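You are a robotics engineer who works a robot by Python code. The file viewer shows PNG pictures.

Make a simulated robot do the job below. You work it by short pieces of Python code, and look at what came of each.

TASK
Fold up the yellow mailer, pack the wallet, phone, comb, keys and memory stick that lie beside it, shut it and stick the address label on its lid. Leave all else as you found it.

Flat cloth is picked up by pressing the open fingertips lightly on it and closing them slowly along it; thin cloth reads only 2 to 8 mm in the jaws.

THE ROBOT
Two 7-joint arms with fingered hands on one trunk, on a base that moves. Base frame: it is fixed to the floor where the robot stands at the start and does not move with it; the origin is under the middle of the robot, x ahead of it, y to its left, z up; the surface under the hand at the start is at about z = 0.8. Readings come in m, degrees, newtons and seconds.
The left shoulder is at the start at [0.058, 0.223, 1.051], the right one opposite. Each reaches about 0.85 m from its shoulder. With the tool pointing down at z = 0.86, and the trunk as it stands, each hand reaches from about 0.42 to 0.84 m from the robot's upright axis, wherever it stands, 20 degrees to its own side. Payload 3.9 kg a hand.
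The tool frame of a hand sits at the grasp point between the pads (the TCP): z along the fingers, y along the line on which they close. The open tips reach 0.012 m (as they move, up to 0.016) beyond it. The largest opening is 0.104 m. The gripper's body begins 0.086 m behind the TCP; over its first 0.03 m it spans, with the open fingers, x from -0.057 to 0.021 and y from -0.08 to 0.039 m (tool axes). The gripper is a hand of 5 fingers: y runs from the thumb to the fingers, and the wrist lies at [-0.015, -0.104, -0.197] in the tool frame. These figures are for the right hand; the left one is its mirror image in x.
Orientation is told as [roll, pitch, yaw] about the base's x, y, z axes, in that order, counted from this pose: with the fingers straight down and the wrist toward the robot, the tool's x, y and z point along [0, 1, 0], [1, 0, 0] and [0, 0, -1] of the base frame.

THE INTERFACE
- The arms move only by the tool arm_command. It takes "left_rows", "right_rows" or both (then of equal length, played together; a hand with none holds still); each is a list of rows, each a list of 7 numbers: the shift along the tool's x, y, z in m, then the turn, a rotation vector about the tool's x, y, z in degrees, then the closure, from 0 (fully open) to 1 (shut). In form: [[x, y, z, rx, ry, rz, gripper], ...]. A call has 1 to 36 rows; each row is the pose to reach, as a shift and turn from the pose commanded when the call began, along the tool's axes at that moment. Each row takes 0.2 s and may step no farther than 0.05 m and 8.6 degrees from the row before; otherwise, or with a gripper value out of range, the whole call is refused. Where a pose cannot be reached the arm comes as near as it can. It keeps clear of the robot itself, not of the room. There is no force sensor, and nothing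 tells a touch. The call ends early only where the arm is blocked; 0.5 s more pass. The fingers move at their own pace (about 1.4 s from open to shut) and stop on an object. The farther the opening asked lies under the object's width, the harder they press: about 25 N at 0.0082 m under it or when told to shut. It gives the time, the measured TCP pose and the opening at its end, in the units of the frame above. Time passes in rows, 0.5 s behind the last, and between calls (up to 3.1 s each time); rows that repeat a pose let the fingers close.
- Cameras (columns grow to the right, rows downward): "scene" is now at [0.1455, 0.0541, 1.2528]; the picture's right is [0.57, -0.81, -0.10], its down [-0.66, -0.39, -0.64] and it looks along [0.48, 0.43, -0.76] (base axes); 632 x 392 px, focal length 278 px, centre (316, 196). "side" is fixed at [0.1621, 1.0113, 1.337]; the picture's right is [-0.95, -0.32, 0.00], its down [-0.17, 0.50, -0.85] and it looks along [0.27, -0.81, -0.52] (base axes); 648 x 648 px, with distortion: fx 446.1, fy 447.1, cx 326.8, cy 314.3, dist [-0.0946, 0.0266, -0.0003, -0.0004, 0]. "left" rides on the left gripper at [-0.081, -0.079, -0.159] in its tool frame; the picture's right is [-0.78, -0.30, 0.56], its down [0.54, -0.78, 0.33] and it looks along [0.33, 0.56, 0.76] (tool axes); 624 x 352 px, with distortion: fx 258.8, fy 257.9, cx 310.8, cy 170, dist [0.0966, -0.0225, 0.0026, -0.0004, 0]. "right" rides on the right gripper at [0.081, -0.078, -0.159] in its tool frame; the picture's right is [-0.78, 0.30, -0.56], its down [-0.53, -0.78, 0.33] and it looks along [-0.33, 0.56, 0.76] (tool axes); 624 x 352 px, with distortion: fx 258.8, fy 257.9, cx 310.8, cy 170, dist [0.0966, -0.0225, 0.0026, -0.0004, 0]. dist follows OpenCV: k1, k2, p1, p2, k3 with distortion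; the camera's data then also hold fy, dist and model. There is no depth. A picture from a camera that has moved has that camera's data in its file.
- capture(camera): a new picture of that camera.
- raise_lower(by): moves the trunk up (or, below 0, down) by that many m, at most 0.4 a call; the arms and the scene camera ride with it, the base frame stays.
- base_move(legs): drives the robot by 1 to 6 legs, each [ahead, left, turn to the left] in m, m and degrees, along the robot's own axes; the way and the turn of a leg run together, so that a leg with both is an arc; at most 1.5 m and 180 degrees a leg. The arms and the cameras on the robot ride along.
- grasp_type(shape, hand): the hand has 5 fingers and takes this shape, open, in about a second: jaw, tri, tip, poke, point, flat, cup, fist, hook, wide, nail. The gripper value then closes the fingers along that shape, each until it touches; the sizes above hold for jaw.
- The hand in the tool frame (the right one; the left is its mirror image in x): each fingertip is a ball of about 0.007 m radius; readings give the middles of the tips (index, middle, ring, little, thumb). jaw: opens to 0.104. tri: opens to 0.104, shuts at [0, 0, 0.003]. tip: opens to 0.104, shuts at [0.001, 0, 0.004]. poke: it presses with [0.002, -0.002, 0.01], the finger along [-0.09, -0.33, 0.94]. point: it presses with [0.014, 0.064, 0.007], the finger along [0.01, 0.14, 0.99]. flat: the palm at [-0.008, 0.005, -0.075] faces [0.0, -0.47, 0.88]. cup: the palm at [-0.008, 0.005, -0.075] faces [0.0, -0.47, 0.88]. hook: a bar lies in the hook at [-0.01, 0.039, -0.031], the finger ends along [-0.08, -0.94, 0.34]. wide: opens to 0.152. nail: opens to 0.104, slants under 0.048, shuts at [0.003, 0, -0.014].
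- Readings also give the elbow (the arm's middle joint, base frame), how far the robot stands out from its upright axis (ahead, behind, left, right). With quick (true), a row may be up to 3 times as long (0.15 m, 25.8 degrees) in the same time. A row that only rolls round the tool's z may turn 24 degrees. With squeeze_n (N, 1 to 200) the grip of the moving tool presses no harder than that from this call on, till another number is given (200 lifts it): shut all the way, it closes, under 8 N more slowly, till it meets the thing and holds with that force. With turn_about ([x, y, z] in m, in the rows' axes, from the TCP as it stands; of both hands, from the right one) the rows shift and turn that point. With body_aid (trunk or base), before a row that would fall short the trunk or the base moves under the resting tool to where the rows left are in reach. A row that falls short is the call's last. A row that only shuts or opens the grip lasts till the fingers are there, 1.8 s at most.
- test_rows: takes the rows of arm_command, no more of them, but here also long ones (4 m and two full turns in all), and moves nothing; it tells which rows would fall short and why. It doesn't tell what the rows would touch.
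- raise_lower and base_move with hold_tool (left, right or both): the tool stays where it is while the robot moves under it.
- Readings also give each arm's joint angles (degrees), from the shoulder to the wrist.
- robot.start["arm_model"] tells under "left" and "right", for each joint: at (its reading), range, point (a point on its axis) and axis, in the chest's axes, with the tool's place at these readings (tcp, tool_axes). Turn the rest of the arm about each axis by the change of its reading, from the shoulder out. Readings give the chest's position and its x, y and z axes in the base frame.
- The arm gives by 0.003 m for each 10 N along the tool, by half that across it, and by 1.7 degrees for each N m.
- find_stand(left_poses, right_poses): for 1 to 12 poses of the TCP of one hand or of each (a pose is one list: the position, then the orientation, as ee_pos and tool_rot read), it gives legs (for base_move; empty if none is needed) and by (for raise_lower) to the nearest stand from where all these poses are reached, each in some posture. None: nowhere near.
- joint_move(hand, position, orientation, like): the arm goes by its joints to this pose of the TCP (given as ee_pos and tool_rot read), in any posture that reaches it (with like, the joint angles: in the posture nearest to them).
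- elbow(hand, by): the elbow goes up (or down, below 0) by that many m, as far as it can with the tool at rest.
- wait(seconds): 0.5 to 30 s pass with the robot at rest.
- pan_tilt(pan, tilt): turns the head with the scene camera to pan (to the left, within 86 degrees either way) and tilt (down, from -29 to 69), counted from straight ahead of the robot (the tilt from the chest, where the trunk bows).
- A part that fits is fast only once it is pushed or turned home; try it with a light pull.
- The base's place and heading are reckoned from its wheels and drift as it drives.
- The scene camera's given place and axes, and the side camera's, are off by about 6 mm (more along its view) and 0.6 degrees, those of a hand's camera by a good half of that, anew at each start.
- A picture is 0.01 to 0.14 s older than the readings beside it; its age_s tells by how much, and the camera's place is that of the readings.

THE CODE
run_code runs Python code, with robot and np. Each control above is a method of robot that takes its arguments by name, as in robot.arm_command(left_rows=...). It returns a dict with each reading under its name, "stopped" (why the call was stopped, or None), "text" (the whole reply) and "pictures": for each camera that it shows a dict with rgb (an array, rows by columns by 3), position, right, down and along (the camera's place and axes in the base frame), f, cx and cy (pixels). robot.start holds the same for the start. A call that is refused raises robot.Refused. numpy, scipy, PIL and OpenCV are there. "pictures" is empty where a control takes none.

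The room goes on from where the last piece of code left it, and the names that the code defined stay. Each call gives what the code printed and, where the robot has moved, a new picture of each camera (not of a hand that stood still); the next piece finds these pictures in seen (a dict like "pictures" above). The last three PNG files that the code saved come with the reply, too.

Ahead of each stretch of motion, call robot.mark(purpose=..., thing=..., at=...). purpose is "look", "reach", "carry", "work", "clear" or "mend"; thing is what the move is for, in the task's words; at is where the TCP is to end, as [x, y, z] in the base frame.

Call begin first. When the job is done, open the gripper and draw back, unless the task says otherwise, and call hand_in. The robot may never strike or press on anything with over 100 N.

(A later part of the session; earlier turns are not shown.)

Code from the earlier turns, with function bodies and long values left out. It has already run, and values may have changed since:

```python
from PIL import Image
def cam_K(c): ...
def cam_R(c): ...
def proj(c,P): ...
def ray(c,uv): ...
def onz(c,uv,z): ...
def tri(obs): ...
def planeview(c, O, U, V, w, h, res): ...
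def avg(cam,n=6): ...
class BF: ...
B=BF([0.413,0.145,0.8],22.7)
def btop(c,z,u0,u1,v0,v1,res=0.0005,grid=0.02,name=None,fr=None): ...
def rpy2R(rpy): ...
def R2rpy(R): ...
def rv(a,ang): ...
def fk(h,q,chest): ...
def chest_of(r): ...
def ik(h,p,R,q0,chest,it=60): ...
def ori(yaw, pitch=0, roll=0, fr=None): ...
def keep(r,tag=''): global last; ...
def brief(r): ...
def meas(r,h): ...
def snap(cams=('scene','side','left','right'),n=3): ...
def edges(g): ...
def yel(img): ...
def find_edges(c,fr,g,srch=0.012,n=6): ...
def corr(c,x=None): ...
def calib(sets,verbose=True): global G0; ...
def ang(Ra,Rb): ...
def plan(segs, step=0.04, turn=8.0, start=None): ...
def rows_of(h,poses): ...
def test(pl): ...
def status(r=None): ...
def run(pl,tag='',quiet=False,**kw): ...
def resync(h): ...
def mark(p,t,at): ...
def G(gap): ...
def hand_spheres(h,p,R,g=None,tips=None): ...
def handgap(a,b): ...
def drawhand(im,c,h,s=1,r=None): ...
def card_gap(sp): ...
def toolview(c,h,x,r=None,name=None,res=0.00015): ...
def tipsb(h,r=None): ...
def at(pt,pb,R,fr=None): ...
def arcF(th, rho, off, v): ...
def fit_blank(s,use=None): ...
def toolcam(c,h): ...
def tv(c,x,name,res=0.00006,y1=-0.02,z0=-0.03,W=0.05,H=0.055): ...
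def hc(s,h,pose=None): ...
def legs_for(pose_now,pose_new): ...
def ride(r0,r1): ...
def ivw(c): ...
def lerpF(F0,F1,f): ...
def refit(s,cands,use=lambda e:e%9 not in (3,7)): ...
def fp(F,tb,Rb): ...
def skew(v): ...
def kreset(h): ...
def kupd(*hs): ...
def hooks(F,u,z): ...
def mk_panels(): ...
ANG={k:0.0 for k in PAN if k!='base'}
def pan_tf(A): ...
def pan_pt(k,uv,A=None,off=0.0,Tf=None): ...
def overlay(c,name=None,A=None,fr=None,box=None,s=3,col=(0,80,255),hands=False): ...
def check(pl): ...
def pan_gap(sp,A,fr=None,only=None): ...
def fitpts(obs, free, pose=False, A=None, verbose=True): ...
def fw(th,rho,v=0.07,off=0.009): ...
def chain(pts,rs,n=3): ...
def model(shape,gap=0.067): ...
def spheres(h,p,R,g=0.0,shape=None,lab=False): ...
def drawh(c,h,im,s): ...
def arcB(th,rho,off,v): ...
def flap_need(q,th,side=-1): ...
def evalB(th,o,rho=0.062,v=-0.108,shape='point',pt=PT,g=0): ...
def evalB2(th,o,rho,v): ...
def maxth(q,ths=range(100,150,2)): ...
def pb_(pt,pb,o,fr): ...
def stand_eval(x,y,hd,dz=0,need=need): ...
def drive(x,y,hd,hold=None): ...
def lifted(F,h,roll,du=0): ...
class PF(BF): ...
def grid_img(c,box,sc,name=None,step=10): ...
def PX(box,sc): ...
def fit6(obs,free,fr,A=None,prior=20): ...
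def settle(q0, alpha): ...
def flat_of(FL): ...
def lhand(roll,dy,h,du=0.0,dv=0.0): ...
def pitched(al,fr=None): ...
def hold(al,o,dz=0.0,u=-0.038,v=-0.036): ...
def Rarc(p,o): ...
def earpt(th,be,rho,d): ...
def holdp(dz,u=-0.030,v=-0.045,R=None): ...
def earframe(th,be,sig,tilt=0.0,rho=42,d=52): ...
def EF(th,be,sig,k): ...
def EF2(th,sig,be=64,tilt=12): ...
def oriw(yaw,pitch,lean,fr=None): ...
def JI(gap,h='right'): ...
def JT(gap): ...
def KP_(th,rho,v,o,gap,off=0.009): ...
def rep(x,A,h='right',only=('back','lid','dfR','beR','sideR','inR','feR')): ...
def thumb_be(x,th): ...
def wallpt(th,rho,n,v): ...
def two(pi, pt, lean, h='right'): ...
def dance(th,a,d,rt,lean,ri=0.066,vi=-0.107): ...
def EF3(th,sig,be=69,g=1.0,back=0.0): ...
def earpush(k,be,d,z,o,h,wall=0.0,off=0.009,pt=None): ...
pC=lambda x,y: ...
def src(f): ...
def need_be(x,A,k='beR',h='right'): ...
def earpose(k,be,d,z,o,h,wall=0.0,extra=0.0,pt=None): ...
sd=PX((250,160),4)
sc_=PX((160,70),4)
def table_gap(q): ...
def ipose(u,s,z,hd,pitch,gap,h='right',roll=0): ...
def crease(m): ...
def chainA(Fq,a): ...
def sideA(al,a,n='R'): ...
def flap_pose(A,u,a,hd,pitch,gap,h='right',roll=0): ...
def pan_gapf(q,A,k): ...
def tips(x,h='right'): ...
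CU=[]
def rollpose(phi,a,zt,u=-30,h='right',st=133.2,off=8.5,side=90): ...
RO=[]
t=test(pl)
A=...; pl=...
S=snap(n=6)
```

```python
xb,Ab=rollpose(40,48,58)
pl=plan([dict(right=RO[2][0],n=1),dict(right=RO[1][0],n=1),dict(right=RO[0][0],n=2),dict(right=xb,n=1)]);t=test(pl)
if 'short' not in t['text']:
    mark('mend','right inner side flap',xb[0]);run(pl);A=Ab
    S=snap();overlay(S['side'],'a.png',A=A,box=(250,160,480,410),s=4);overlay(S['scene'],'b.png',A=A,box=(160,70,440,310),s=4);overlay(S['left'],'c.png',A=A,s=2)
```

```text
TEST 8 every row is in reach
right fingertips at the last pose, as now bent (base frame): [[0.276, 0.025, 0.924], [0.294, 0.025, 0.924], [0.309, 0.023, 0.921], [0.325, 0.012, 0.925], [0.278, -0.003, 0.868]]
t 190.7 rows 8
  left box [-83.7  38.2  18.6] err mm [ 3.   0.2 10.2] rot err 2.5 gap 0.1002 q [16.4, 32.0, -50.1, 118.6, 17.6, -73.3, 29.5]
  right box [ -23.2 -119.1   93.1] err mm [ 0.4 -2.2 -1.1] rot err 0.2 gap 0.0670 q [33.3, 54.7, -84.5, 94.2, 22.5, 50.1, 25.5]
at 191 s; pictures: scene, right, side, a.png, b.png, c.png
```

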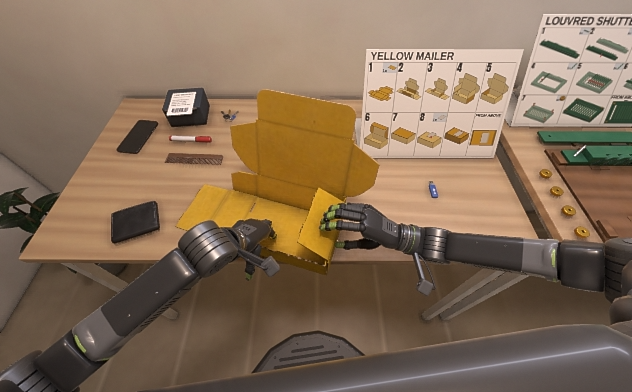

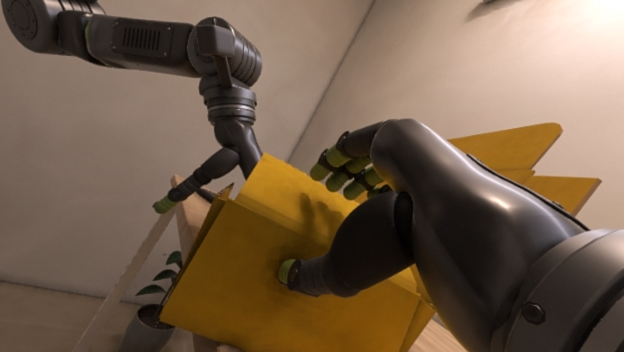

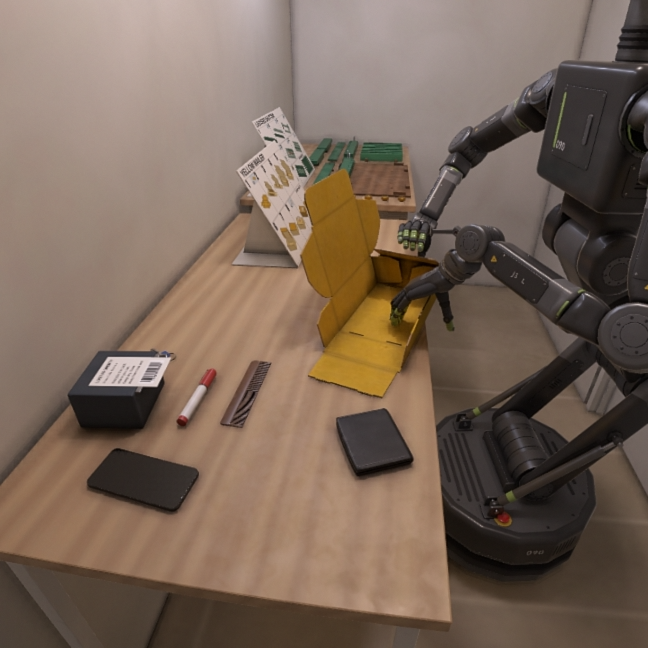

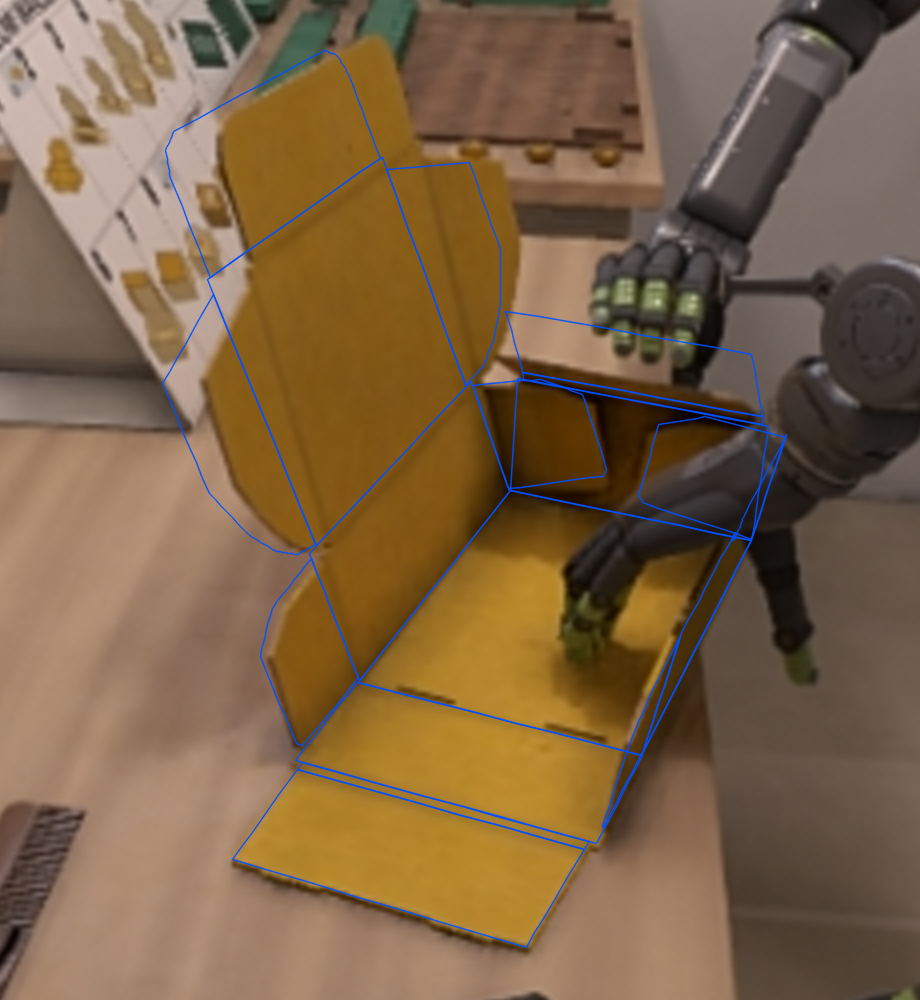

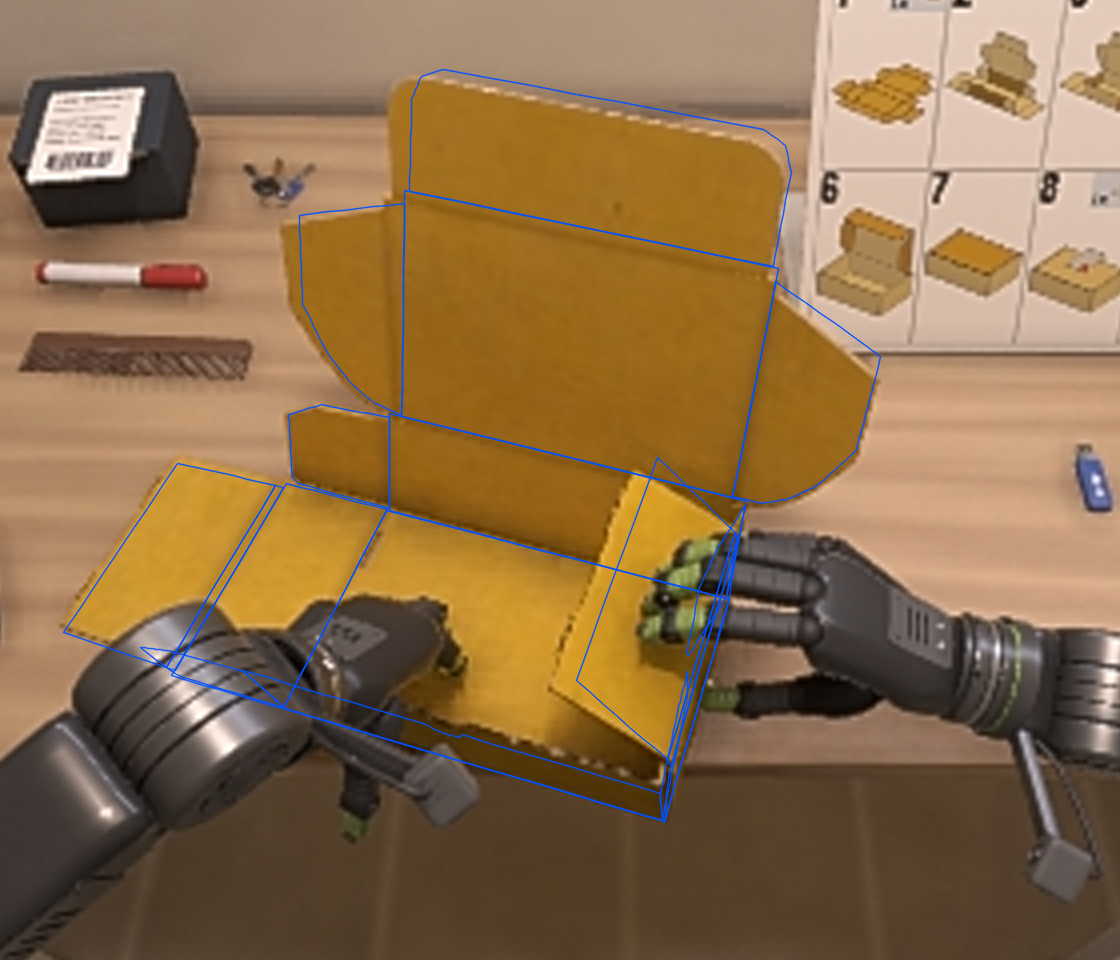

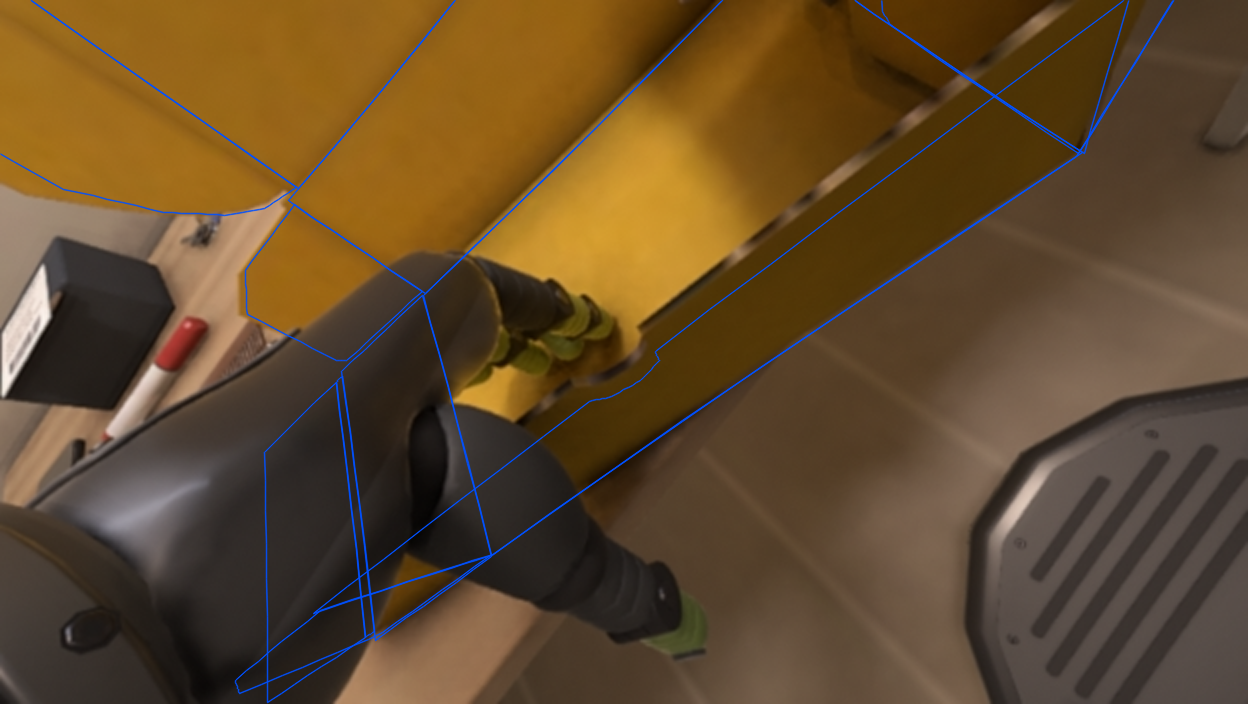

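```python
S=snap(n=8)
def enh(im,g=0.55): return (255*(im/255.0)**g).astype(np.uint8)
def crop(c,box,sc,name,g=0.6):
    Image.fromarray(enh(grid_img(c,box,sc),g)).save(name)
crop(S['side'],(355,235,455,305),11,'a.png');crop(S['left'],(340,0,600,130),5,'b.png');crop(S['right'],(150,140,330,340),5,'c.png')
```

```text
at 191 s; pictures: a.png, b.png, c.png
```

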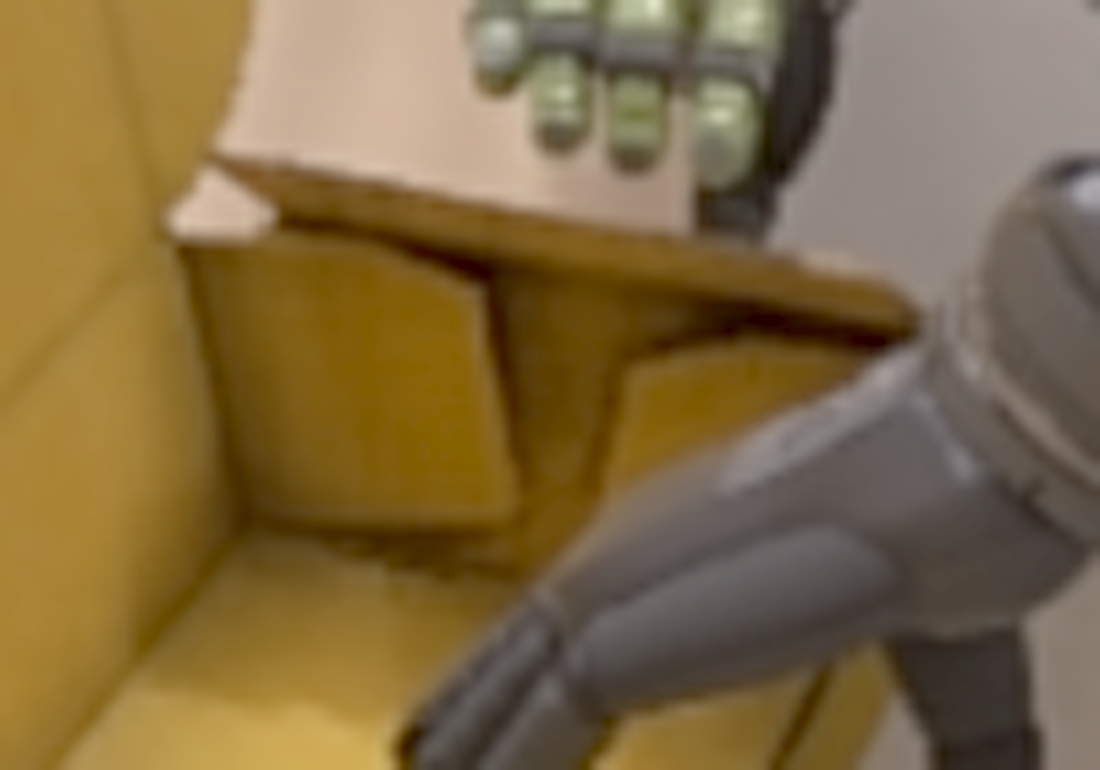

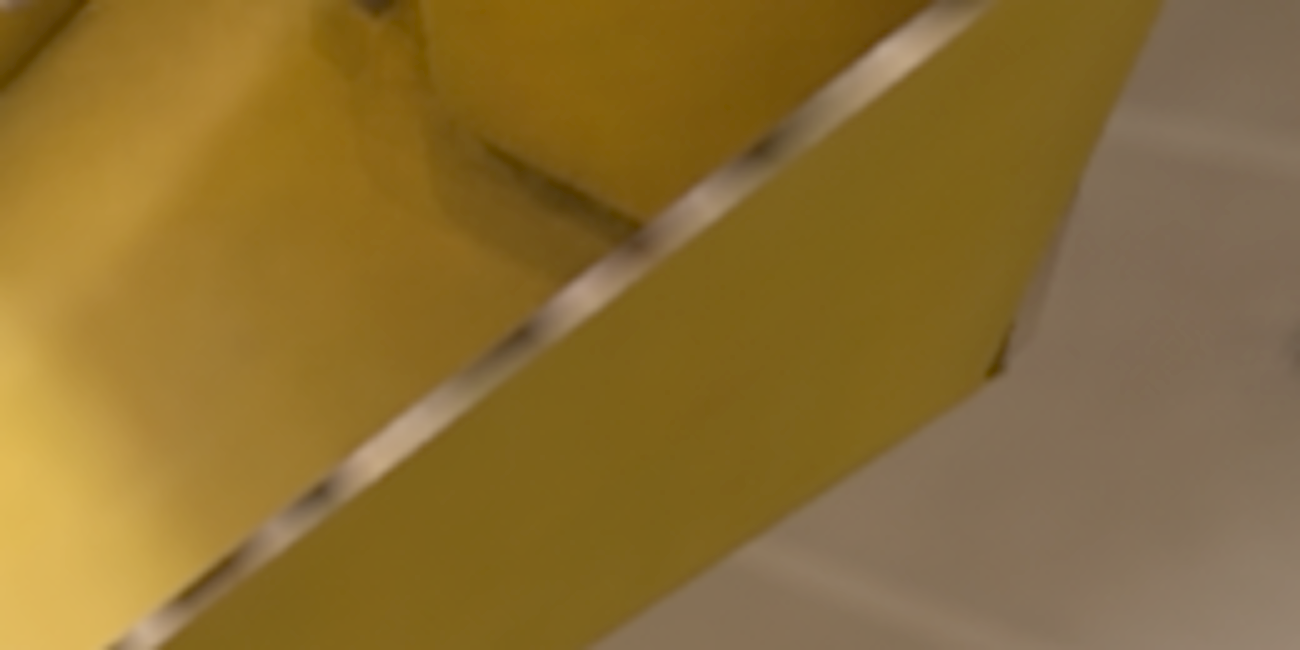

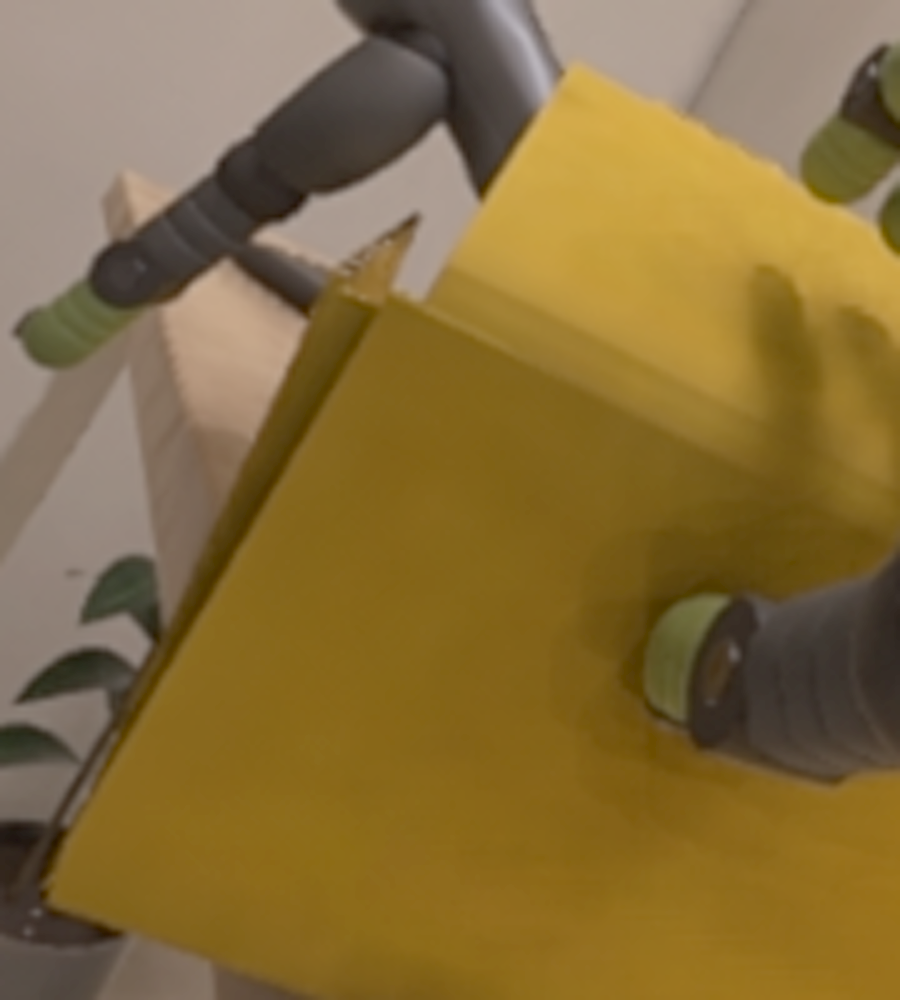

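```python
s11=PX((355,235),11);r5=PX((150,140),5);l5=PX((340,0),5);l2=PX((0,0),2)
D_=S['side']
obs=[(D_,'inL',(72.7,286),sd(233,858)),(D_,'inL',(-72.7,286),sd(528,948)),(S['scene'],'inL',(72.7,286),sc_(177,462)),(S['scene'],'inL',(-72.7,286),sc_(65,632)),(S['scene'],'sideR',(-79.5,-124),sc_(666,822)),
(D_,'back',(157,-122),s11(172,240)),(D_,'beR',(151,-172),s11(370,240)),(D_,'beR',(137,-197),s11(484,288)),(D_,'beR',(83,-196),s11(518,517)),(D_,'feR',(-151,-172),s11(745,340)),(D_,'feR',(-137,-197),s11(628,368)),(D_,'inR',(72.7,-286),s11(213,157)),
(D_,'lid',(309,113),sd(252,262)),(S['scene'],'lid',(309,-113),sc_(775,278)),(S['scene'],'lid',(309,113),sc_(386,200)),(D_,'back',(157,122),sd(325,552)),
(S['right'],'sideR',(-79.5,-202.5),r5(390,296)),(S['right'],'sideR',(-79.5,-124),r5(48,892)),(S['right'],'front',(-156,-122.5),r5(335,275)),(S['right'],'inR',(-72.7,-286),r5(575,65)),(S['right'],'inR',(-75.5,-209),r5(447,264)),
(S['left'],'feR',(-83,-196),l5(442,112)),(S['left'],'sideR',(-79.5,-124),l5(1000,372)),(S['left'],'front',(-156,-10.5),l2(637,328)),
(S['scene'],'inR',(72.7,-286),sc_(635,470)),(S['scene'],'inR',(-72.7,-286),sc_(551,688))]
FLi,ALi=fit6(obs,['front','back','lid','feR','beR','sideR','stripR','inR'],PF(B.c,B.R),A=dict(ANG,front=85,back=73,sideR=90,stripR=32,inR=32))
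for k,uv in [('beR',(151,-172)),('beR',(137,-197)),('beR',(151,-197)),('feR',(-151,-172)),('feR',(-151,-197)),('feR',(-154,-122.5)),('stripR',(0,-202.5)),('inR',(0,-209)),('inR',(0,-220))]: print(k,uv,np.round(pan_pt(k,uv,ALi)*1000,1))
overlay(S['side'],'a.png',A=ALi,fr=FLi,box=(355,235,455,305),s=11);overlay(S['right'],'c.png',A=ALi,fr=FLi,box=(150,140,330,340),s=5)
```

```text
T [334.1431  60.0858   0.9343] rpy [ 0.1 -0.3 -5.8] {'front': 84.6, 'back': 74.4, 'lid': -2.3, 'feR': 101.0, 'beR': 99.9, 'sideR': 87.4, 'stripR': 28.2, 'inR': 34.6} res 3.6 0.95
beR (151, -172) [  50.9 -113.4   83.3]
beR (137, -197) [  23.4 -109.2   76.5]
beR (151, -197) [  27.2 -109.2   90. ]
feR (-151, -172) [ -37.4 -113.1   77. ]
feR (-151, -197) [ -13.  -108.3   79.3]
feR (-154, -122.5) [ -86.  -122.5   75.4]
stripR (0, -202.5) [   0.  -127.5   79.2]
inR (0, -209) [   0.  -124.7   85. ]
inR (0, -220) [   0.  -115.2   90.5]
at 191 s; pictures: a.png, c.png
```

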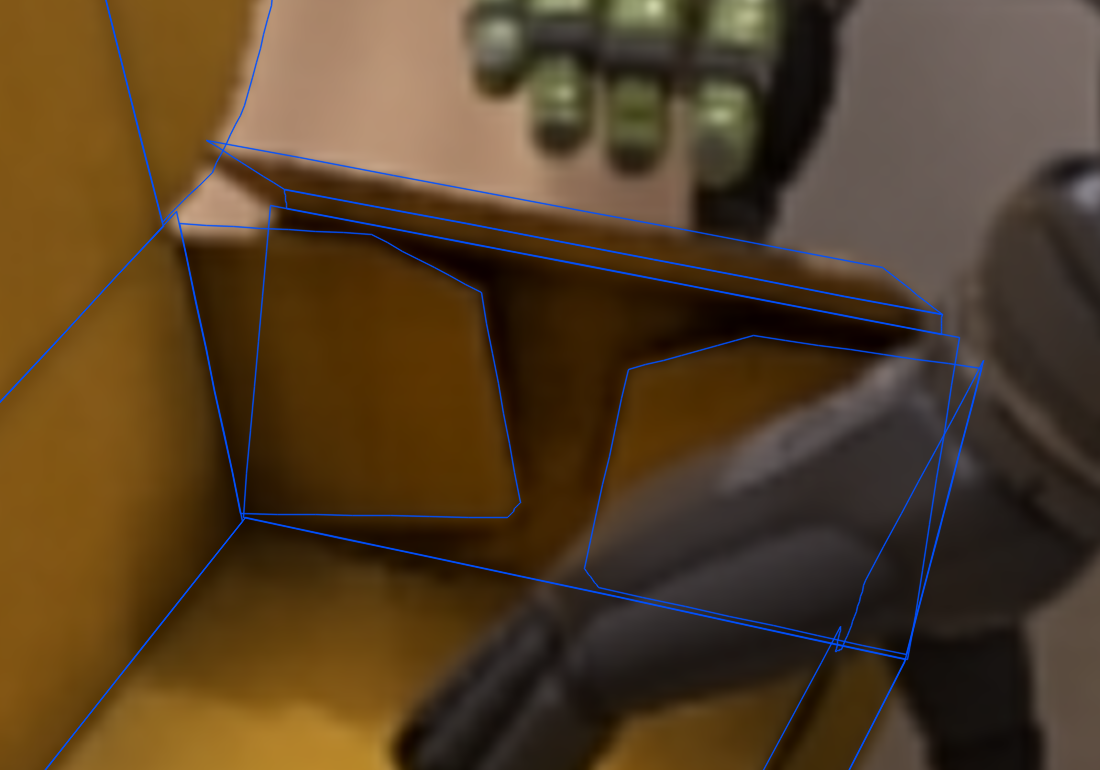

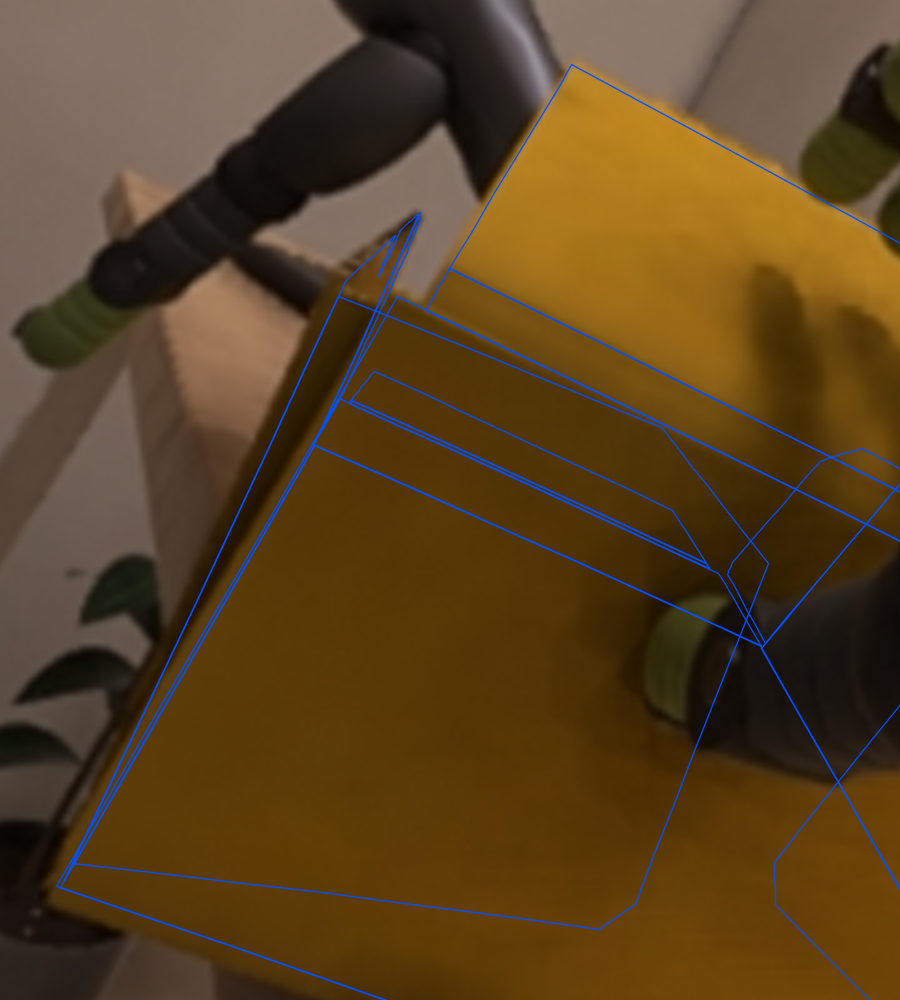

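```python
kupd('right');ANG.update(front=84.6,back=74.4,lid=-2,feR=101,beR=100,stripR=28,inR=34,sideR=62)
def touchpose(k,uv,A,R,gap,h='right',sign=-1,pt=None,extra=0.0):
    off=40
    for i in range(15):
        p=pan_pt(k,uv,A,off=sign*off);x=(at(JI(gap/1000,h) if pt is None else pt,p,R),R,G(gap/1000));g=pan_gapf(spheres(h,*x),A,k);off-=0.9*g
        if abs(g)<0.2: break
    p=pan_pt(k,uv,A,off=sign*(off+extra));return (at(JI(gap/1000,h) if pt is None else pt,p,R),R,G(gap/1000))
Rb_=ori(105,50,18)
o1=ipose(-25,160,128,90,58,62);o2=ipose(40,215,115,95,55,45);o3=ipose(135,205,105,102,52,35,roll=10)
b0=touchpose('lid',(180,-98),ANG,Rb_,35,extra=12);o4=(b0[0]+B.R@[0.012,-0.045,0],b0[1],b0[2])
Aup=dict(ANG,back=92,lid=5);Am=dict(ANG,back=83,lid=1)
b1=touchpose('lid',(180,-98),Am,Rb_,35);b2=touchpose('lid',(180,-98),Aup,Rb_,35)
sA=[dict(right=o1,step=0.025),dict(right=o2),dict(right=o3),dict(right=o4),dict(right=b0)];sB=[dict(right=b1,step=0.012),dict(right=b2,step=0.008)]
only=('back','lid','dfR','beR','sideR','inR')
for x in plan(sA)['right']: print(*tips(x),rep(x,ANG,only=only))
print(*tips(b1),rep(b1,Am,only=only));print(*tips(b2),rep(b2,Aup,only=only))
pl=plan(sA+sB);check(pl);t=test(pl)
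```

```text
[ -28. -119.  128.] [ -22. -157.   59.] low 49 wrist | back 89fi lid 85fi beR 46fi dfR 57fi sideR -8th inR -8fi
[ -27. -139.  128.] [ -21. -179.   61.] low 53 thumb | back 94fi lid 91fi beR 55fi dfR 62fi sideR 11th inR 1fi
[ -25. -160.  128.] [ -19. -202.   63.] low 55 thumb | back 103fi lid 102fi beR 68fi dfR 64fi sideR 32th inR 19fi
[  -3. -178.  124.] [   4. -218.   64.] low 56 thumb | back 95fi lid 97fi beR 73fi dfR 45fi sideR 47fi inR 31fi
[  18. -197.  119.] [  26. -234.   65.] low 57 thumb | back 91fi lid 94fi beR 82fi dfR 36fi sideR 51fi inR 43fi
[  40. -215.  115.] [  49. -250.   66.] low 58 thumb | back 96fi lid 100fi beR 95fi dfR 41fi sideR 60fi inR 56fi
[  72. -212.  112.] [  82. -244.   66.] low 58 thumb | back 85fi lid 87fi beR 86fi dfR 33fi sideR 54fi inR 51fi
[ 103. -208.  108.] [ 115. -239.   66.] low 58 thumb | back 81fi lid 82fi beR 82fi dfR 35in sideR 57in inR 55in
[ 135. -205.  105.] [ 147. -234.   66.] low 57 thumb | back 86in lid 86fi beR 88in dfR 49in sideR 71in inR 71in
[ 137. -174.   98.] [ 150. -203.   59.] low 51 thumb | back 59in lid 59in beR 61in dfR 38in sideR 57in inR 57in
[ 138. -143.   92.] [ 152. -172.   53.] low 44 thumb | back 38in lid 35in beR 40in dfR 31in sideR 57in inR 56in
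[ 132. -120.   92.] [ 146. -149.   53.] low 44 thumb | back 28in lid 19in beR 30in dfR 19in sideR 57th inR 55in
[126. -98.  92.] [ 140. -127.   53.] low 44 thumb | back 22in lid 12in beR 32in dfR 14in sideR 55th inR 58in
[ 99. -98. 100.] [ 113. -127.   61.] low 53 thumb | back 16in lid 0in beR 18th dfR 7in sideR 33th inR 31in
[ 82. -98. 103.] [  96. -127.   64.] low 55 thumb | back 10th lid 0in beR 10th dfR 9in sideR 20th inR 15in
min hand gap 0.134 at row 0
TEST 19 right hand would fall short: row 11 (row 11: the arm is stretched; short by 0.003 m and 0.0 degrees; another posture of the arm reaches the last pose; with body_aid the robot looks for a place from which the rows are in reach)
right fingertips at the last pose, as now bent (base frame): [[0.386, 0.026, 0.914], [0.401, 0.033, 0.911], [0.418, 0.036, 0.91], [0.436, 0.035, 0.916], [0.399, -0.022, 0.852]]
at 191 s; pictures: scene, side
```

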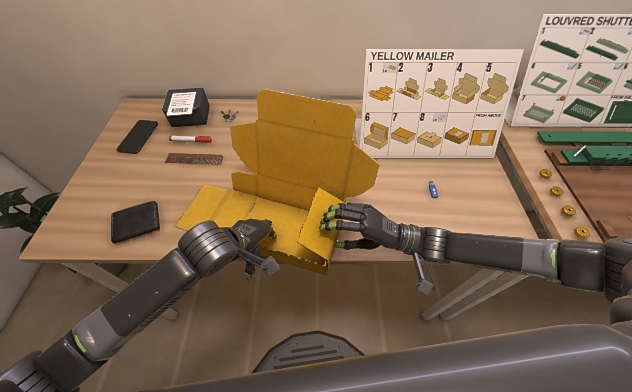

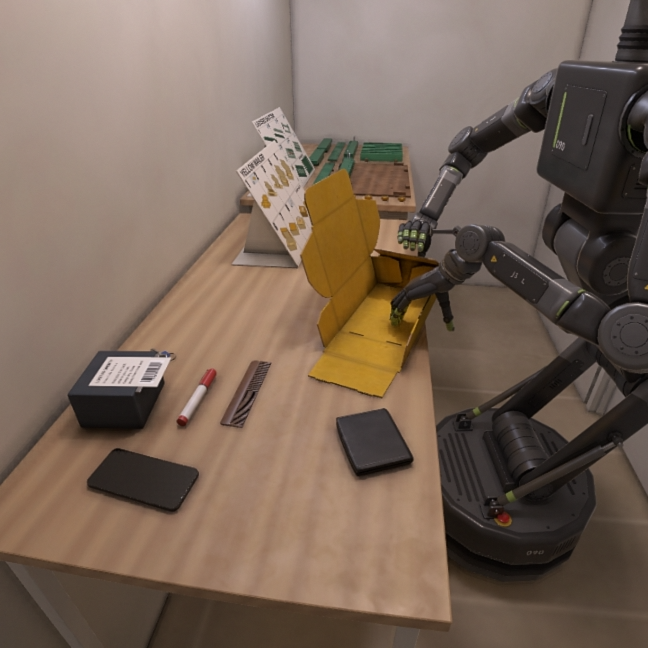

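```python
Rb_=ori(96,48,12)
o2=ipose(40,208,115,92,55,45);o3=ipose(128,195,105,94,50,35,roll=6)
b0=touchpose('lid',(180,-100),ANG,Rb_,35,extra=10);o4=(b0[0]+B.R@[0.010,-0.040,0],b0[1],b0[2])
b1=touchpose('lid',(180,-100),Am,Rb_,35);b2=touchpose('lid',(180,-100),Aup,Rb_,35)
sA=[dict(right=o1,step=0.025),dict(right=o2,step=0.045),dict(right=o3,step=0.045),dict(right=o4),dict(right=b0,step=0.045)];sB=[dict(right=b1,step=0.012),dict(right=b2,step=0.008)]
for x in plan(sA)['right'][3:]: print(*tips(x),rep(x,ANG,only=only))
print(*tips(b1),rep(b1,Am,only=only));print(*tips(b2),rep(b2,Aup,only=only))
pl=plan(sA+sB);t=test(pl)
if 'short' not in t['text']:
    mark('mend','back wall of the mailer',b2[0]);run(pl);A=Aup
    S=snap();overlay(S['side'],'a.png',A=A,box=(250,160,480,410),s=4);overlay(S['scene'],'b.png',A=A,box=(160,70,440,310),s=4)
```

```text
[   7. -184.  121.] [  14. -222.   65.] low 57 thumb | back 90fi lid 93fi beR 75fi dfR 38fi sideR 47fi inR 35fi
[  40. -208.  115.] [  47. -243.   66.] low 58 thumb | back 92fi lid 95fi beR 89fi dfR 37fi sideR 55fi inR 51fi
[  69. -204.  112.] [  77. -238.   67.] low 58 thumb | back 80fi lid 82fi beR 80fi dfR 28fi sideR 50fi inR 46fi
[  99. -199.  108.] [ 107. -232.   67.] low 58 thumb | back 74fi lid 76fi beR 75fi dfR 26in sideR 49in inR 47in
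[ 128. -195.  105.] [ 136. -227.   67.] low 58 thumb | back 75in lid 76in beR 77in dfR 37in sideR 61in inR 60in
[ 133. -167.   98.] [ 142. -200.   60.] low 52 thumb | back 52in lid 52in beR 54in dfR 33in sideR 52in inR 52in
[ 138. -140.   91.] [ 147. -172.   54.] low 45 thumb | back 36in lid 33in beR 38in dfR 30in sideR 57in inR 55in
[ 128. -100.   91.] [ 137. -132.   54.] low 45 thumb | back 23in lid 10in beR 32in dfR 10in sideR 51th inR 54in
[  99. -100.  100.] [ 109. -132.   63.] low 54 thumb | back 15th lid 0in beR 15th dfR 3in sideR 26th inR 25in
[  82. -100.  103.] [  91. -132.   65.] low 57 thumb | back 9th lid 0in beR 9th dfR 6in sideR 10th inR 8in
TEST 17 every row is in reach
right fingertips at the last pose, as now bent (base frame): [[0.387, 0.025, 0.914], [0.404, 0.027, 0.911], [0.421, 0.027, 0.912], [0.437, 0.022, 0.919], [0.393, -0.027, 0.854]]
t 194.6 rows 17
  left box [-83.1  38.1  17.8] err mm [3.6 0.  9.4] rot err 2.7 gap 0.1006 q [16.3, 32.0, -50.1, 118.7, 17.6, -73.2, 29.5]
  right box [  91.1 -116.    85.4] err mm [ 1.2  0.9 -0.1] rot err 0.6 gap 0.0347 q [53.8, 48.3, -91.3, 72.6, 3.6, 55.3, 59.4]
at 195 s; pictures: scene, right, side, a.png, b.png
```

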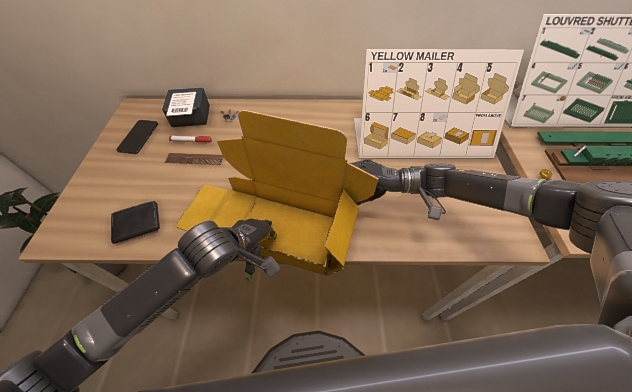

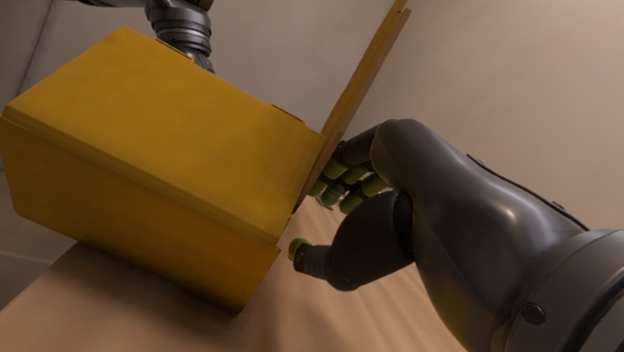

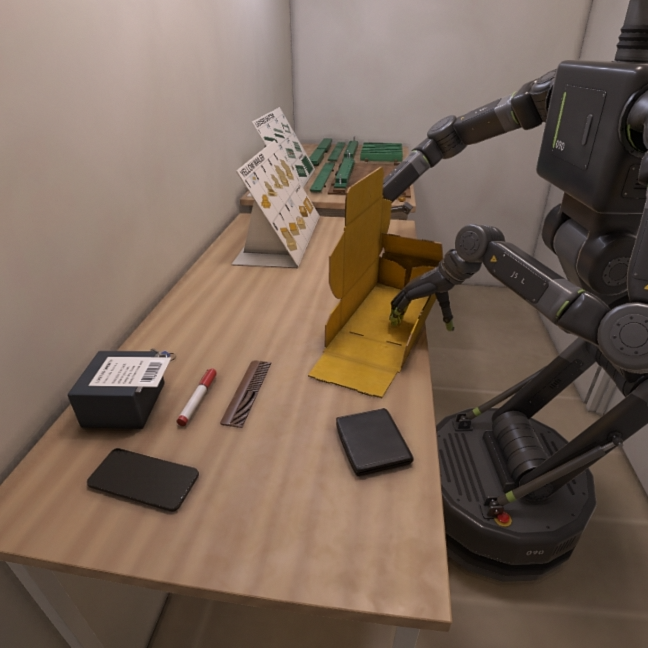

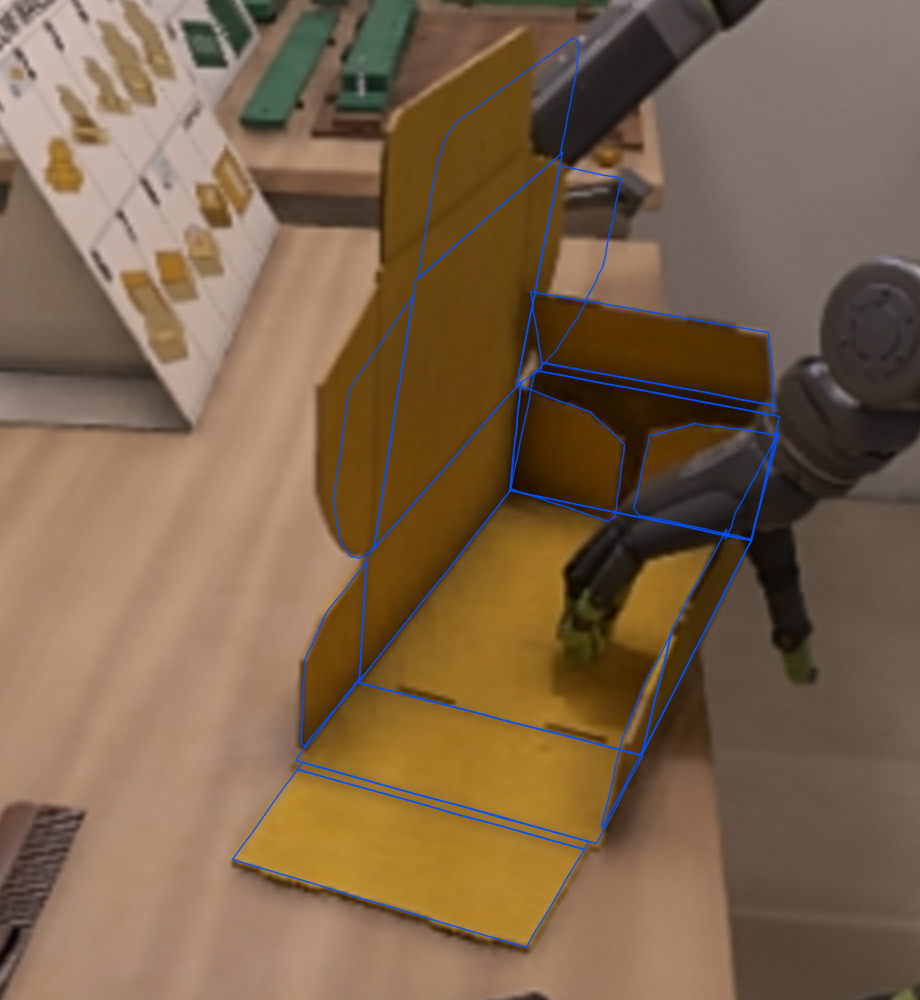

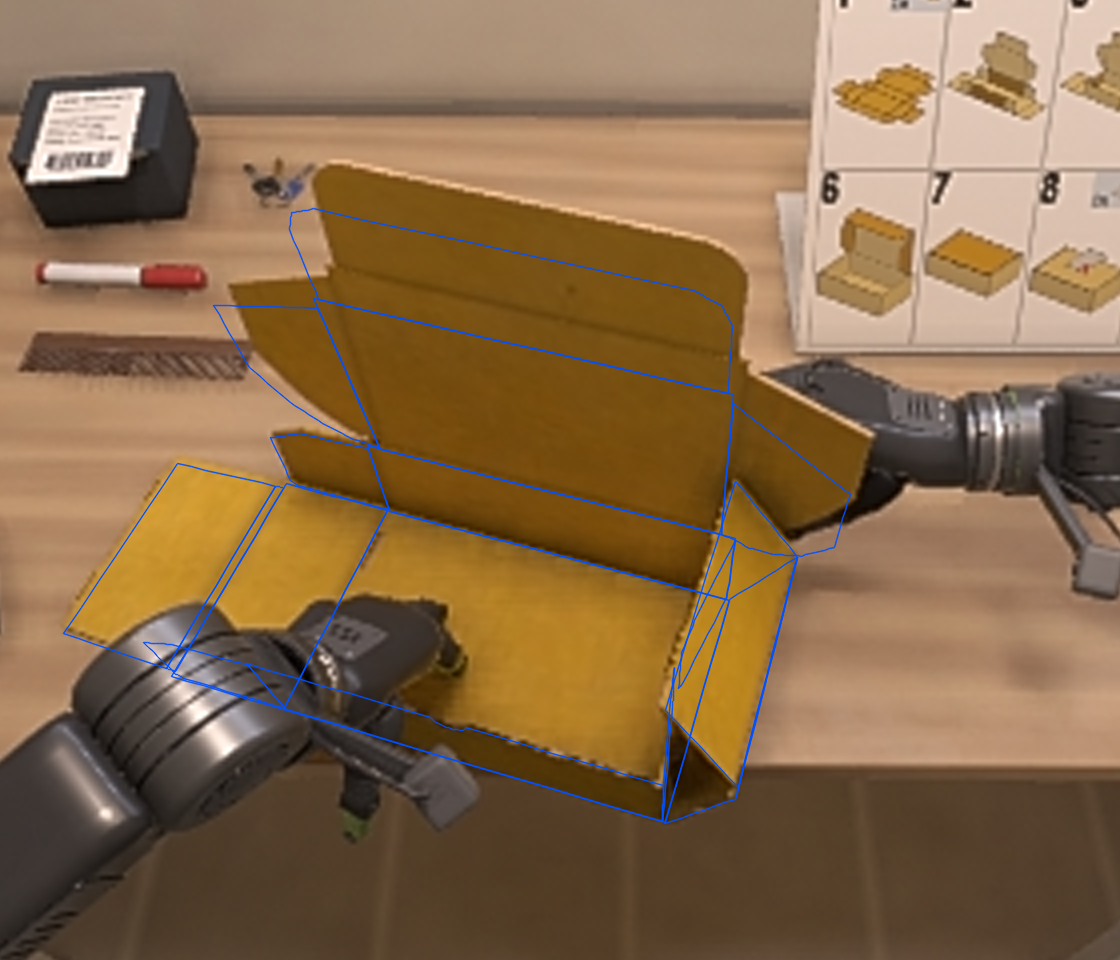

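```python
kupd('right');Ar=dict(ANG,back=88,lid=-2,dfR=12)
r1=(b2[0]+B.R@[0.022,-0.012,0],b2[1],b2[2]);r2=ipose(108,185,105,94,50,38,roll=6);r3=ipose(80,212,110,92,53,48);r4=ipose(10,190,120,90,57,60)
x1,A1=rollpose(63,47,56,side=62,st=163);x2,A2=rollpose(64,47,56,side=75,st=148.5);x3,A3=rollpose(66,47,55,side=88.5,st=134.7)
r5=(x1[0]+B.R@[0,-0.012,0.004],x1[1],x1[2])
sA=[dict(right=r1),dict(right=r2),dict(right=r3),dict(right=r4),dict(right=r5)];sB=[dict(right=x2,step=0.02),dict(right=x3,step=0.012)]
for x in plan(sA)['right']: print(*tips(x),rep(x,Ar,only=only))
for x,A in ((x1,A1),(x2,A2),(x3,A3)): print(*tips(x),rep(x,dict(A,back=88,dfR=12),only=only))
pl=plan(sA+sB);t=test(pl)
if 'short' not in t['text']:
    mark('reach','right side wall',r5[0]);run(plan(sA),quiet=True);mark('work','right side wall',x3[0]);run(plan(sB));A=dict(A3,back=88,dfR=12)
    S=snap();overlay(S['side'],'a.png',A=A,box=(250,160,480,410),s=4);overlay(S['scene'],'b.png',A=A,box=(160,70,440,310),s=4);crop(S['side'],(355,235,455,305),11,'c.png')
```

```text
[ 104. -112.  103.] [ 113. -144.   65.] low 57 thumb | back 24in lid 12in beR 28in dfR 12in sideR 27th inR 27in
[ 106. -148.  104.] [ 115. -182.   65.] low 56 thumb | back 35in lid 33in beR 37in dfR 21in sideR 32th inR 24in
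[ 108. -185.  105.] [ 116. -219.   65.] low 56 thumb | back 65in lid 68in beR 66in dfR 33in sideR 43in inR 40in
[  94. -198.  107.] [ 102. -235.   62.] low 54 thumb | back 74in lid 78in beR 75in dfR 30in sideR 47in inR 44in
[  80. -212.  110.] [  87. -250.   60.] low 52 thumb | back 87fi lid 90fi beR 88fi dfR 35in sideR 57in inR 53in
[  45. -201.  115.] [  52. -241.   59.] low 51 thumb | back 80fi lid 81fi beR 81fi dfR 23fi sideR 51fi inR 45fi
[  10. -190.  120.] [  16. -232.   58.] low 49 thumb | back 83fi lid 81fi beR 80fi dfR 22fi sideR 49fi inR 39fi
[  -4. -178.  122.] [   3. -213.   58.] low 46 wrist | back 79fi lid 76fi beR 71fi dfR 21fi sideR 44th inR 28fi
[ -17. -165.  123.] [ -10. -194.   59.] low 28 wrist | back 77fi lid 71fi beR 62fi dfR 25fi sideR 25th inR 17fi
[ -30. -152.  124.] [ -24. -175.   60.] low 11 wrist | back 76fi lid 69fi beR 57fi dfR 30fi sideR 8th inR 6fi
[ -30. -140.  120.] [ -24. -163.   56.] low 7 wrist | back 69fi lid 62fi beR 48fi dfR 27fi sideR -1th inR -5fi
[ -30. -113.  120.] [ -24. -149.   56.] low 45 wrist | back 68fi lid 56fi beR 41th dfR 28fi sideR 0th inR -3fi
[-30. -84. 113.] [ -24. -135.   55.] low 46 thumb | back 67fi lid 51fi beR 31th dfR 36pa sideR 0th inR -2fi
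TEST 14 every row is in reach
right fingertips at the last pose, as now bent (base frame): [[0.277, 0.033, 0.902], [0.294, 0.033, 0.902], [0.31, 0.03, 0.904], [0.326, 0.021, 0.912], [0.279, 0.0, 0.866]]
t 198.6 rows 4
  left box [-84.3  38.2  19. ] err mm [ 2.4  0.2 10.6] rot err 2.6 gap 0.1008 q [16.4, 32.0, -50.0, 118.7, 17.6, -73.4, 29.5]
  right box [ -24.2 -108.5   85.6] err mm [-0.5  2.1 -0.1] rot err 0.2 gap 0.0616 q [36.6, 58.3, -84.8, 105.1, 21.8, 28.3, 26.6]
at 199 s; pictures: scene, right, side, a.png, b.png, c.png
```

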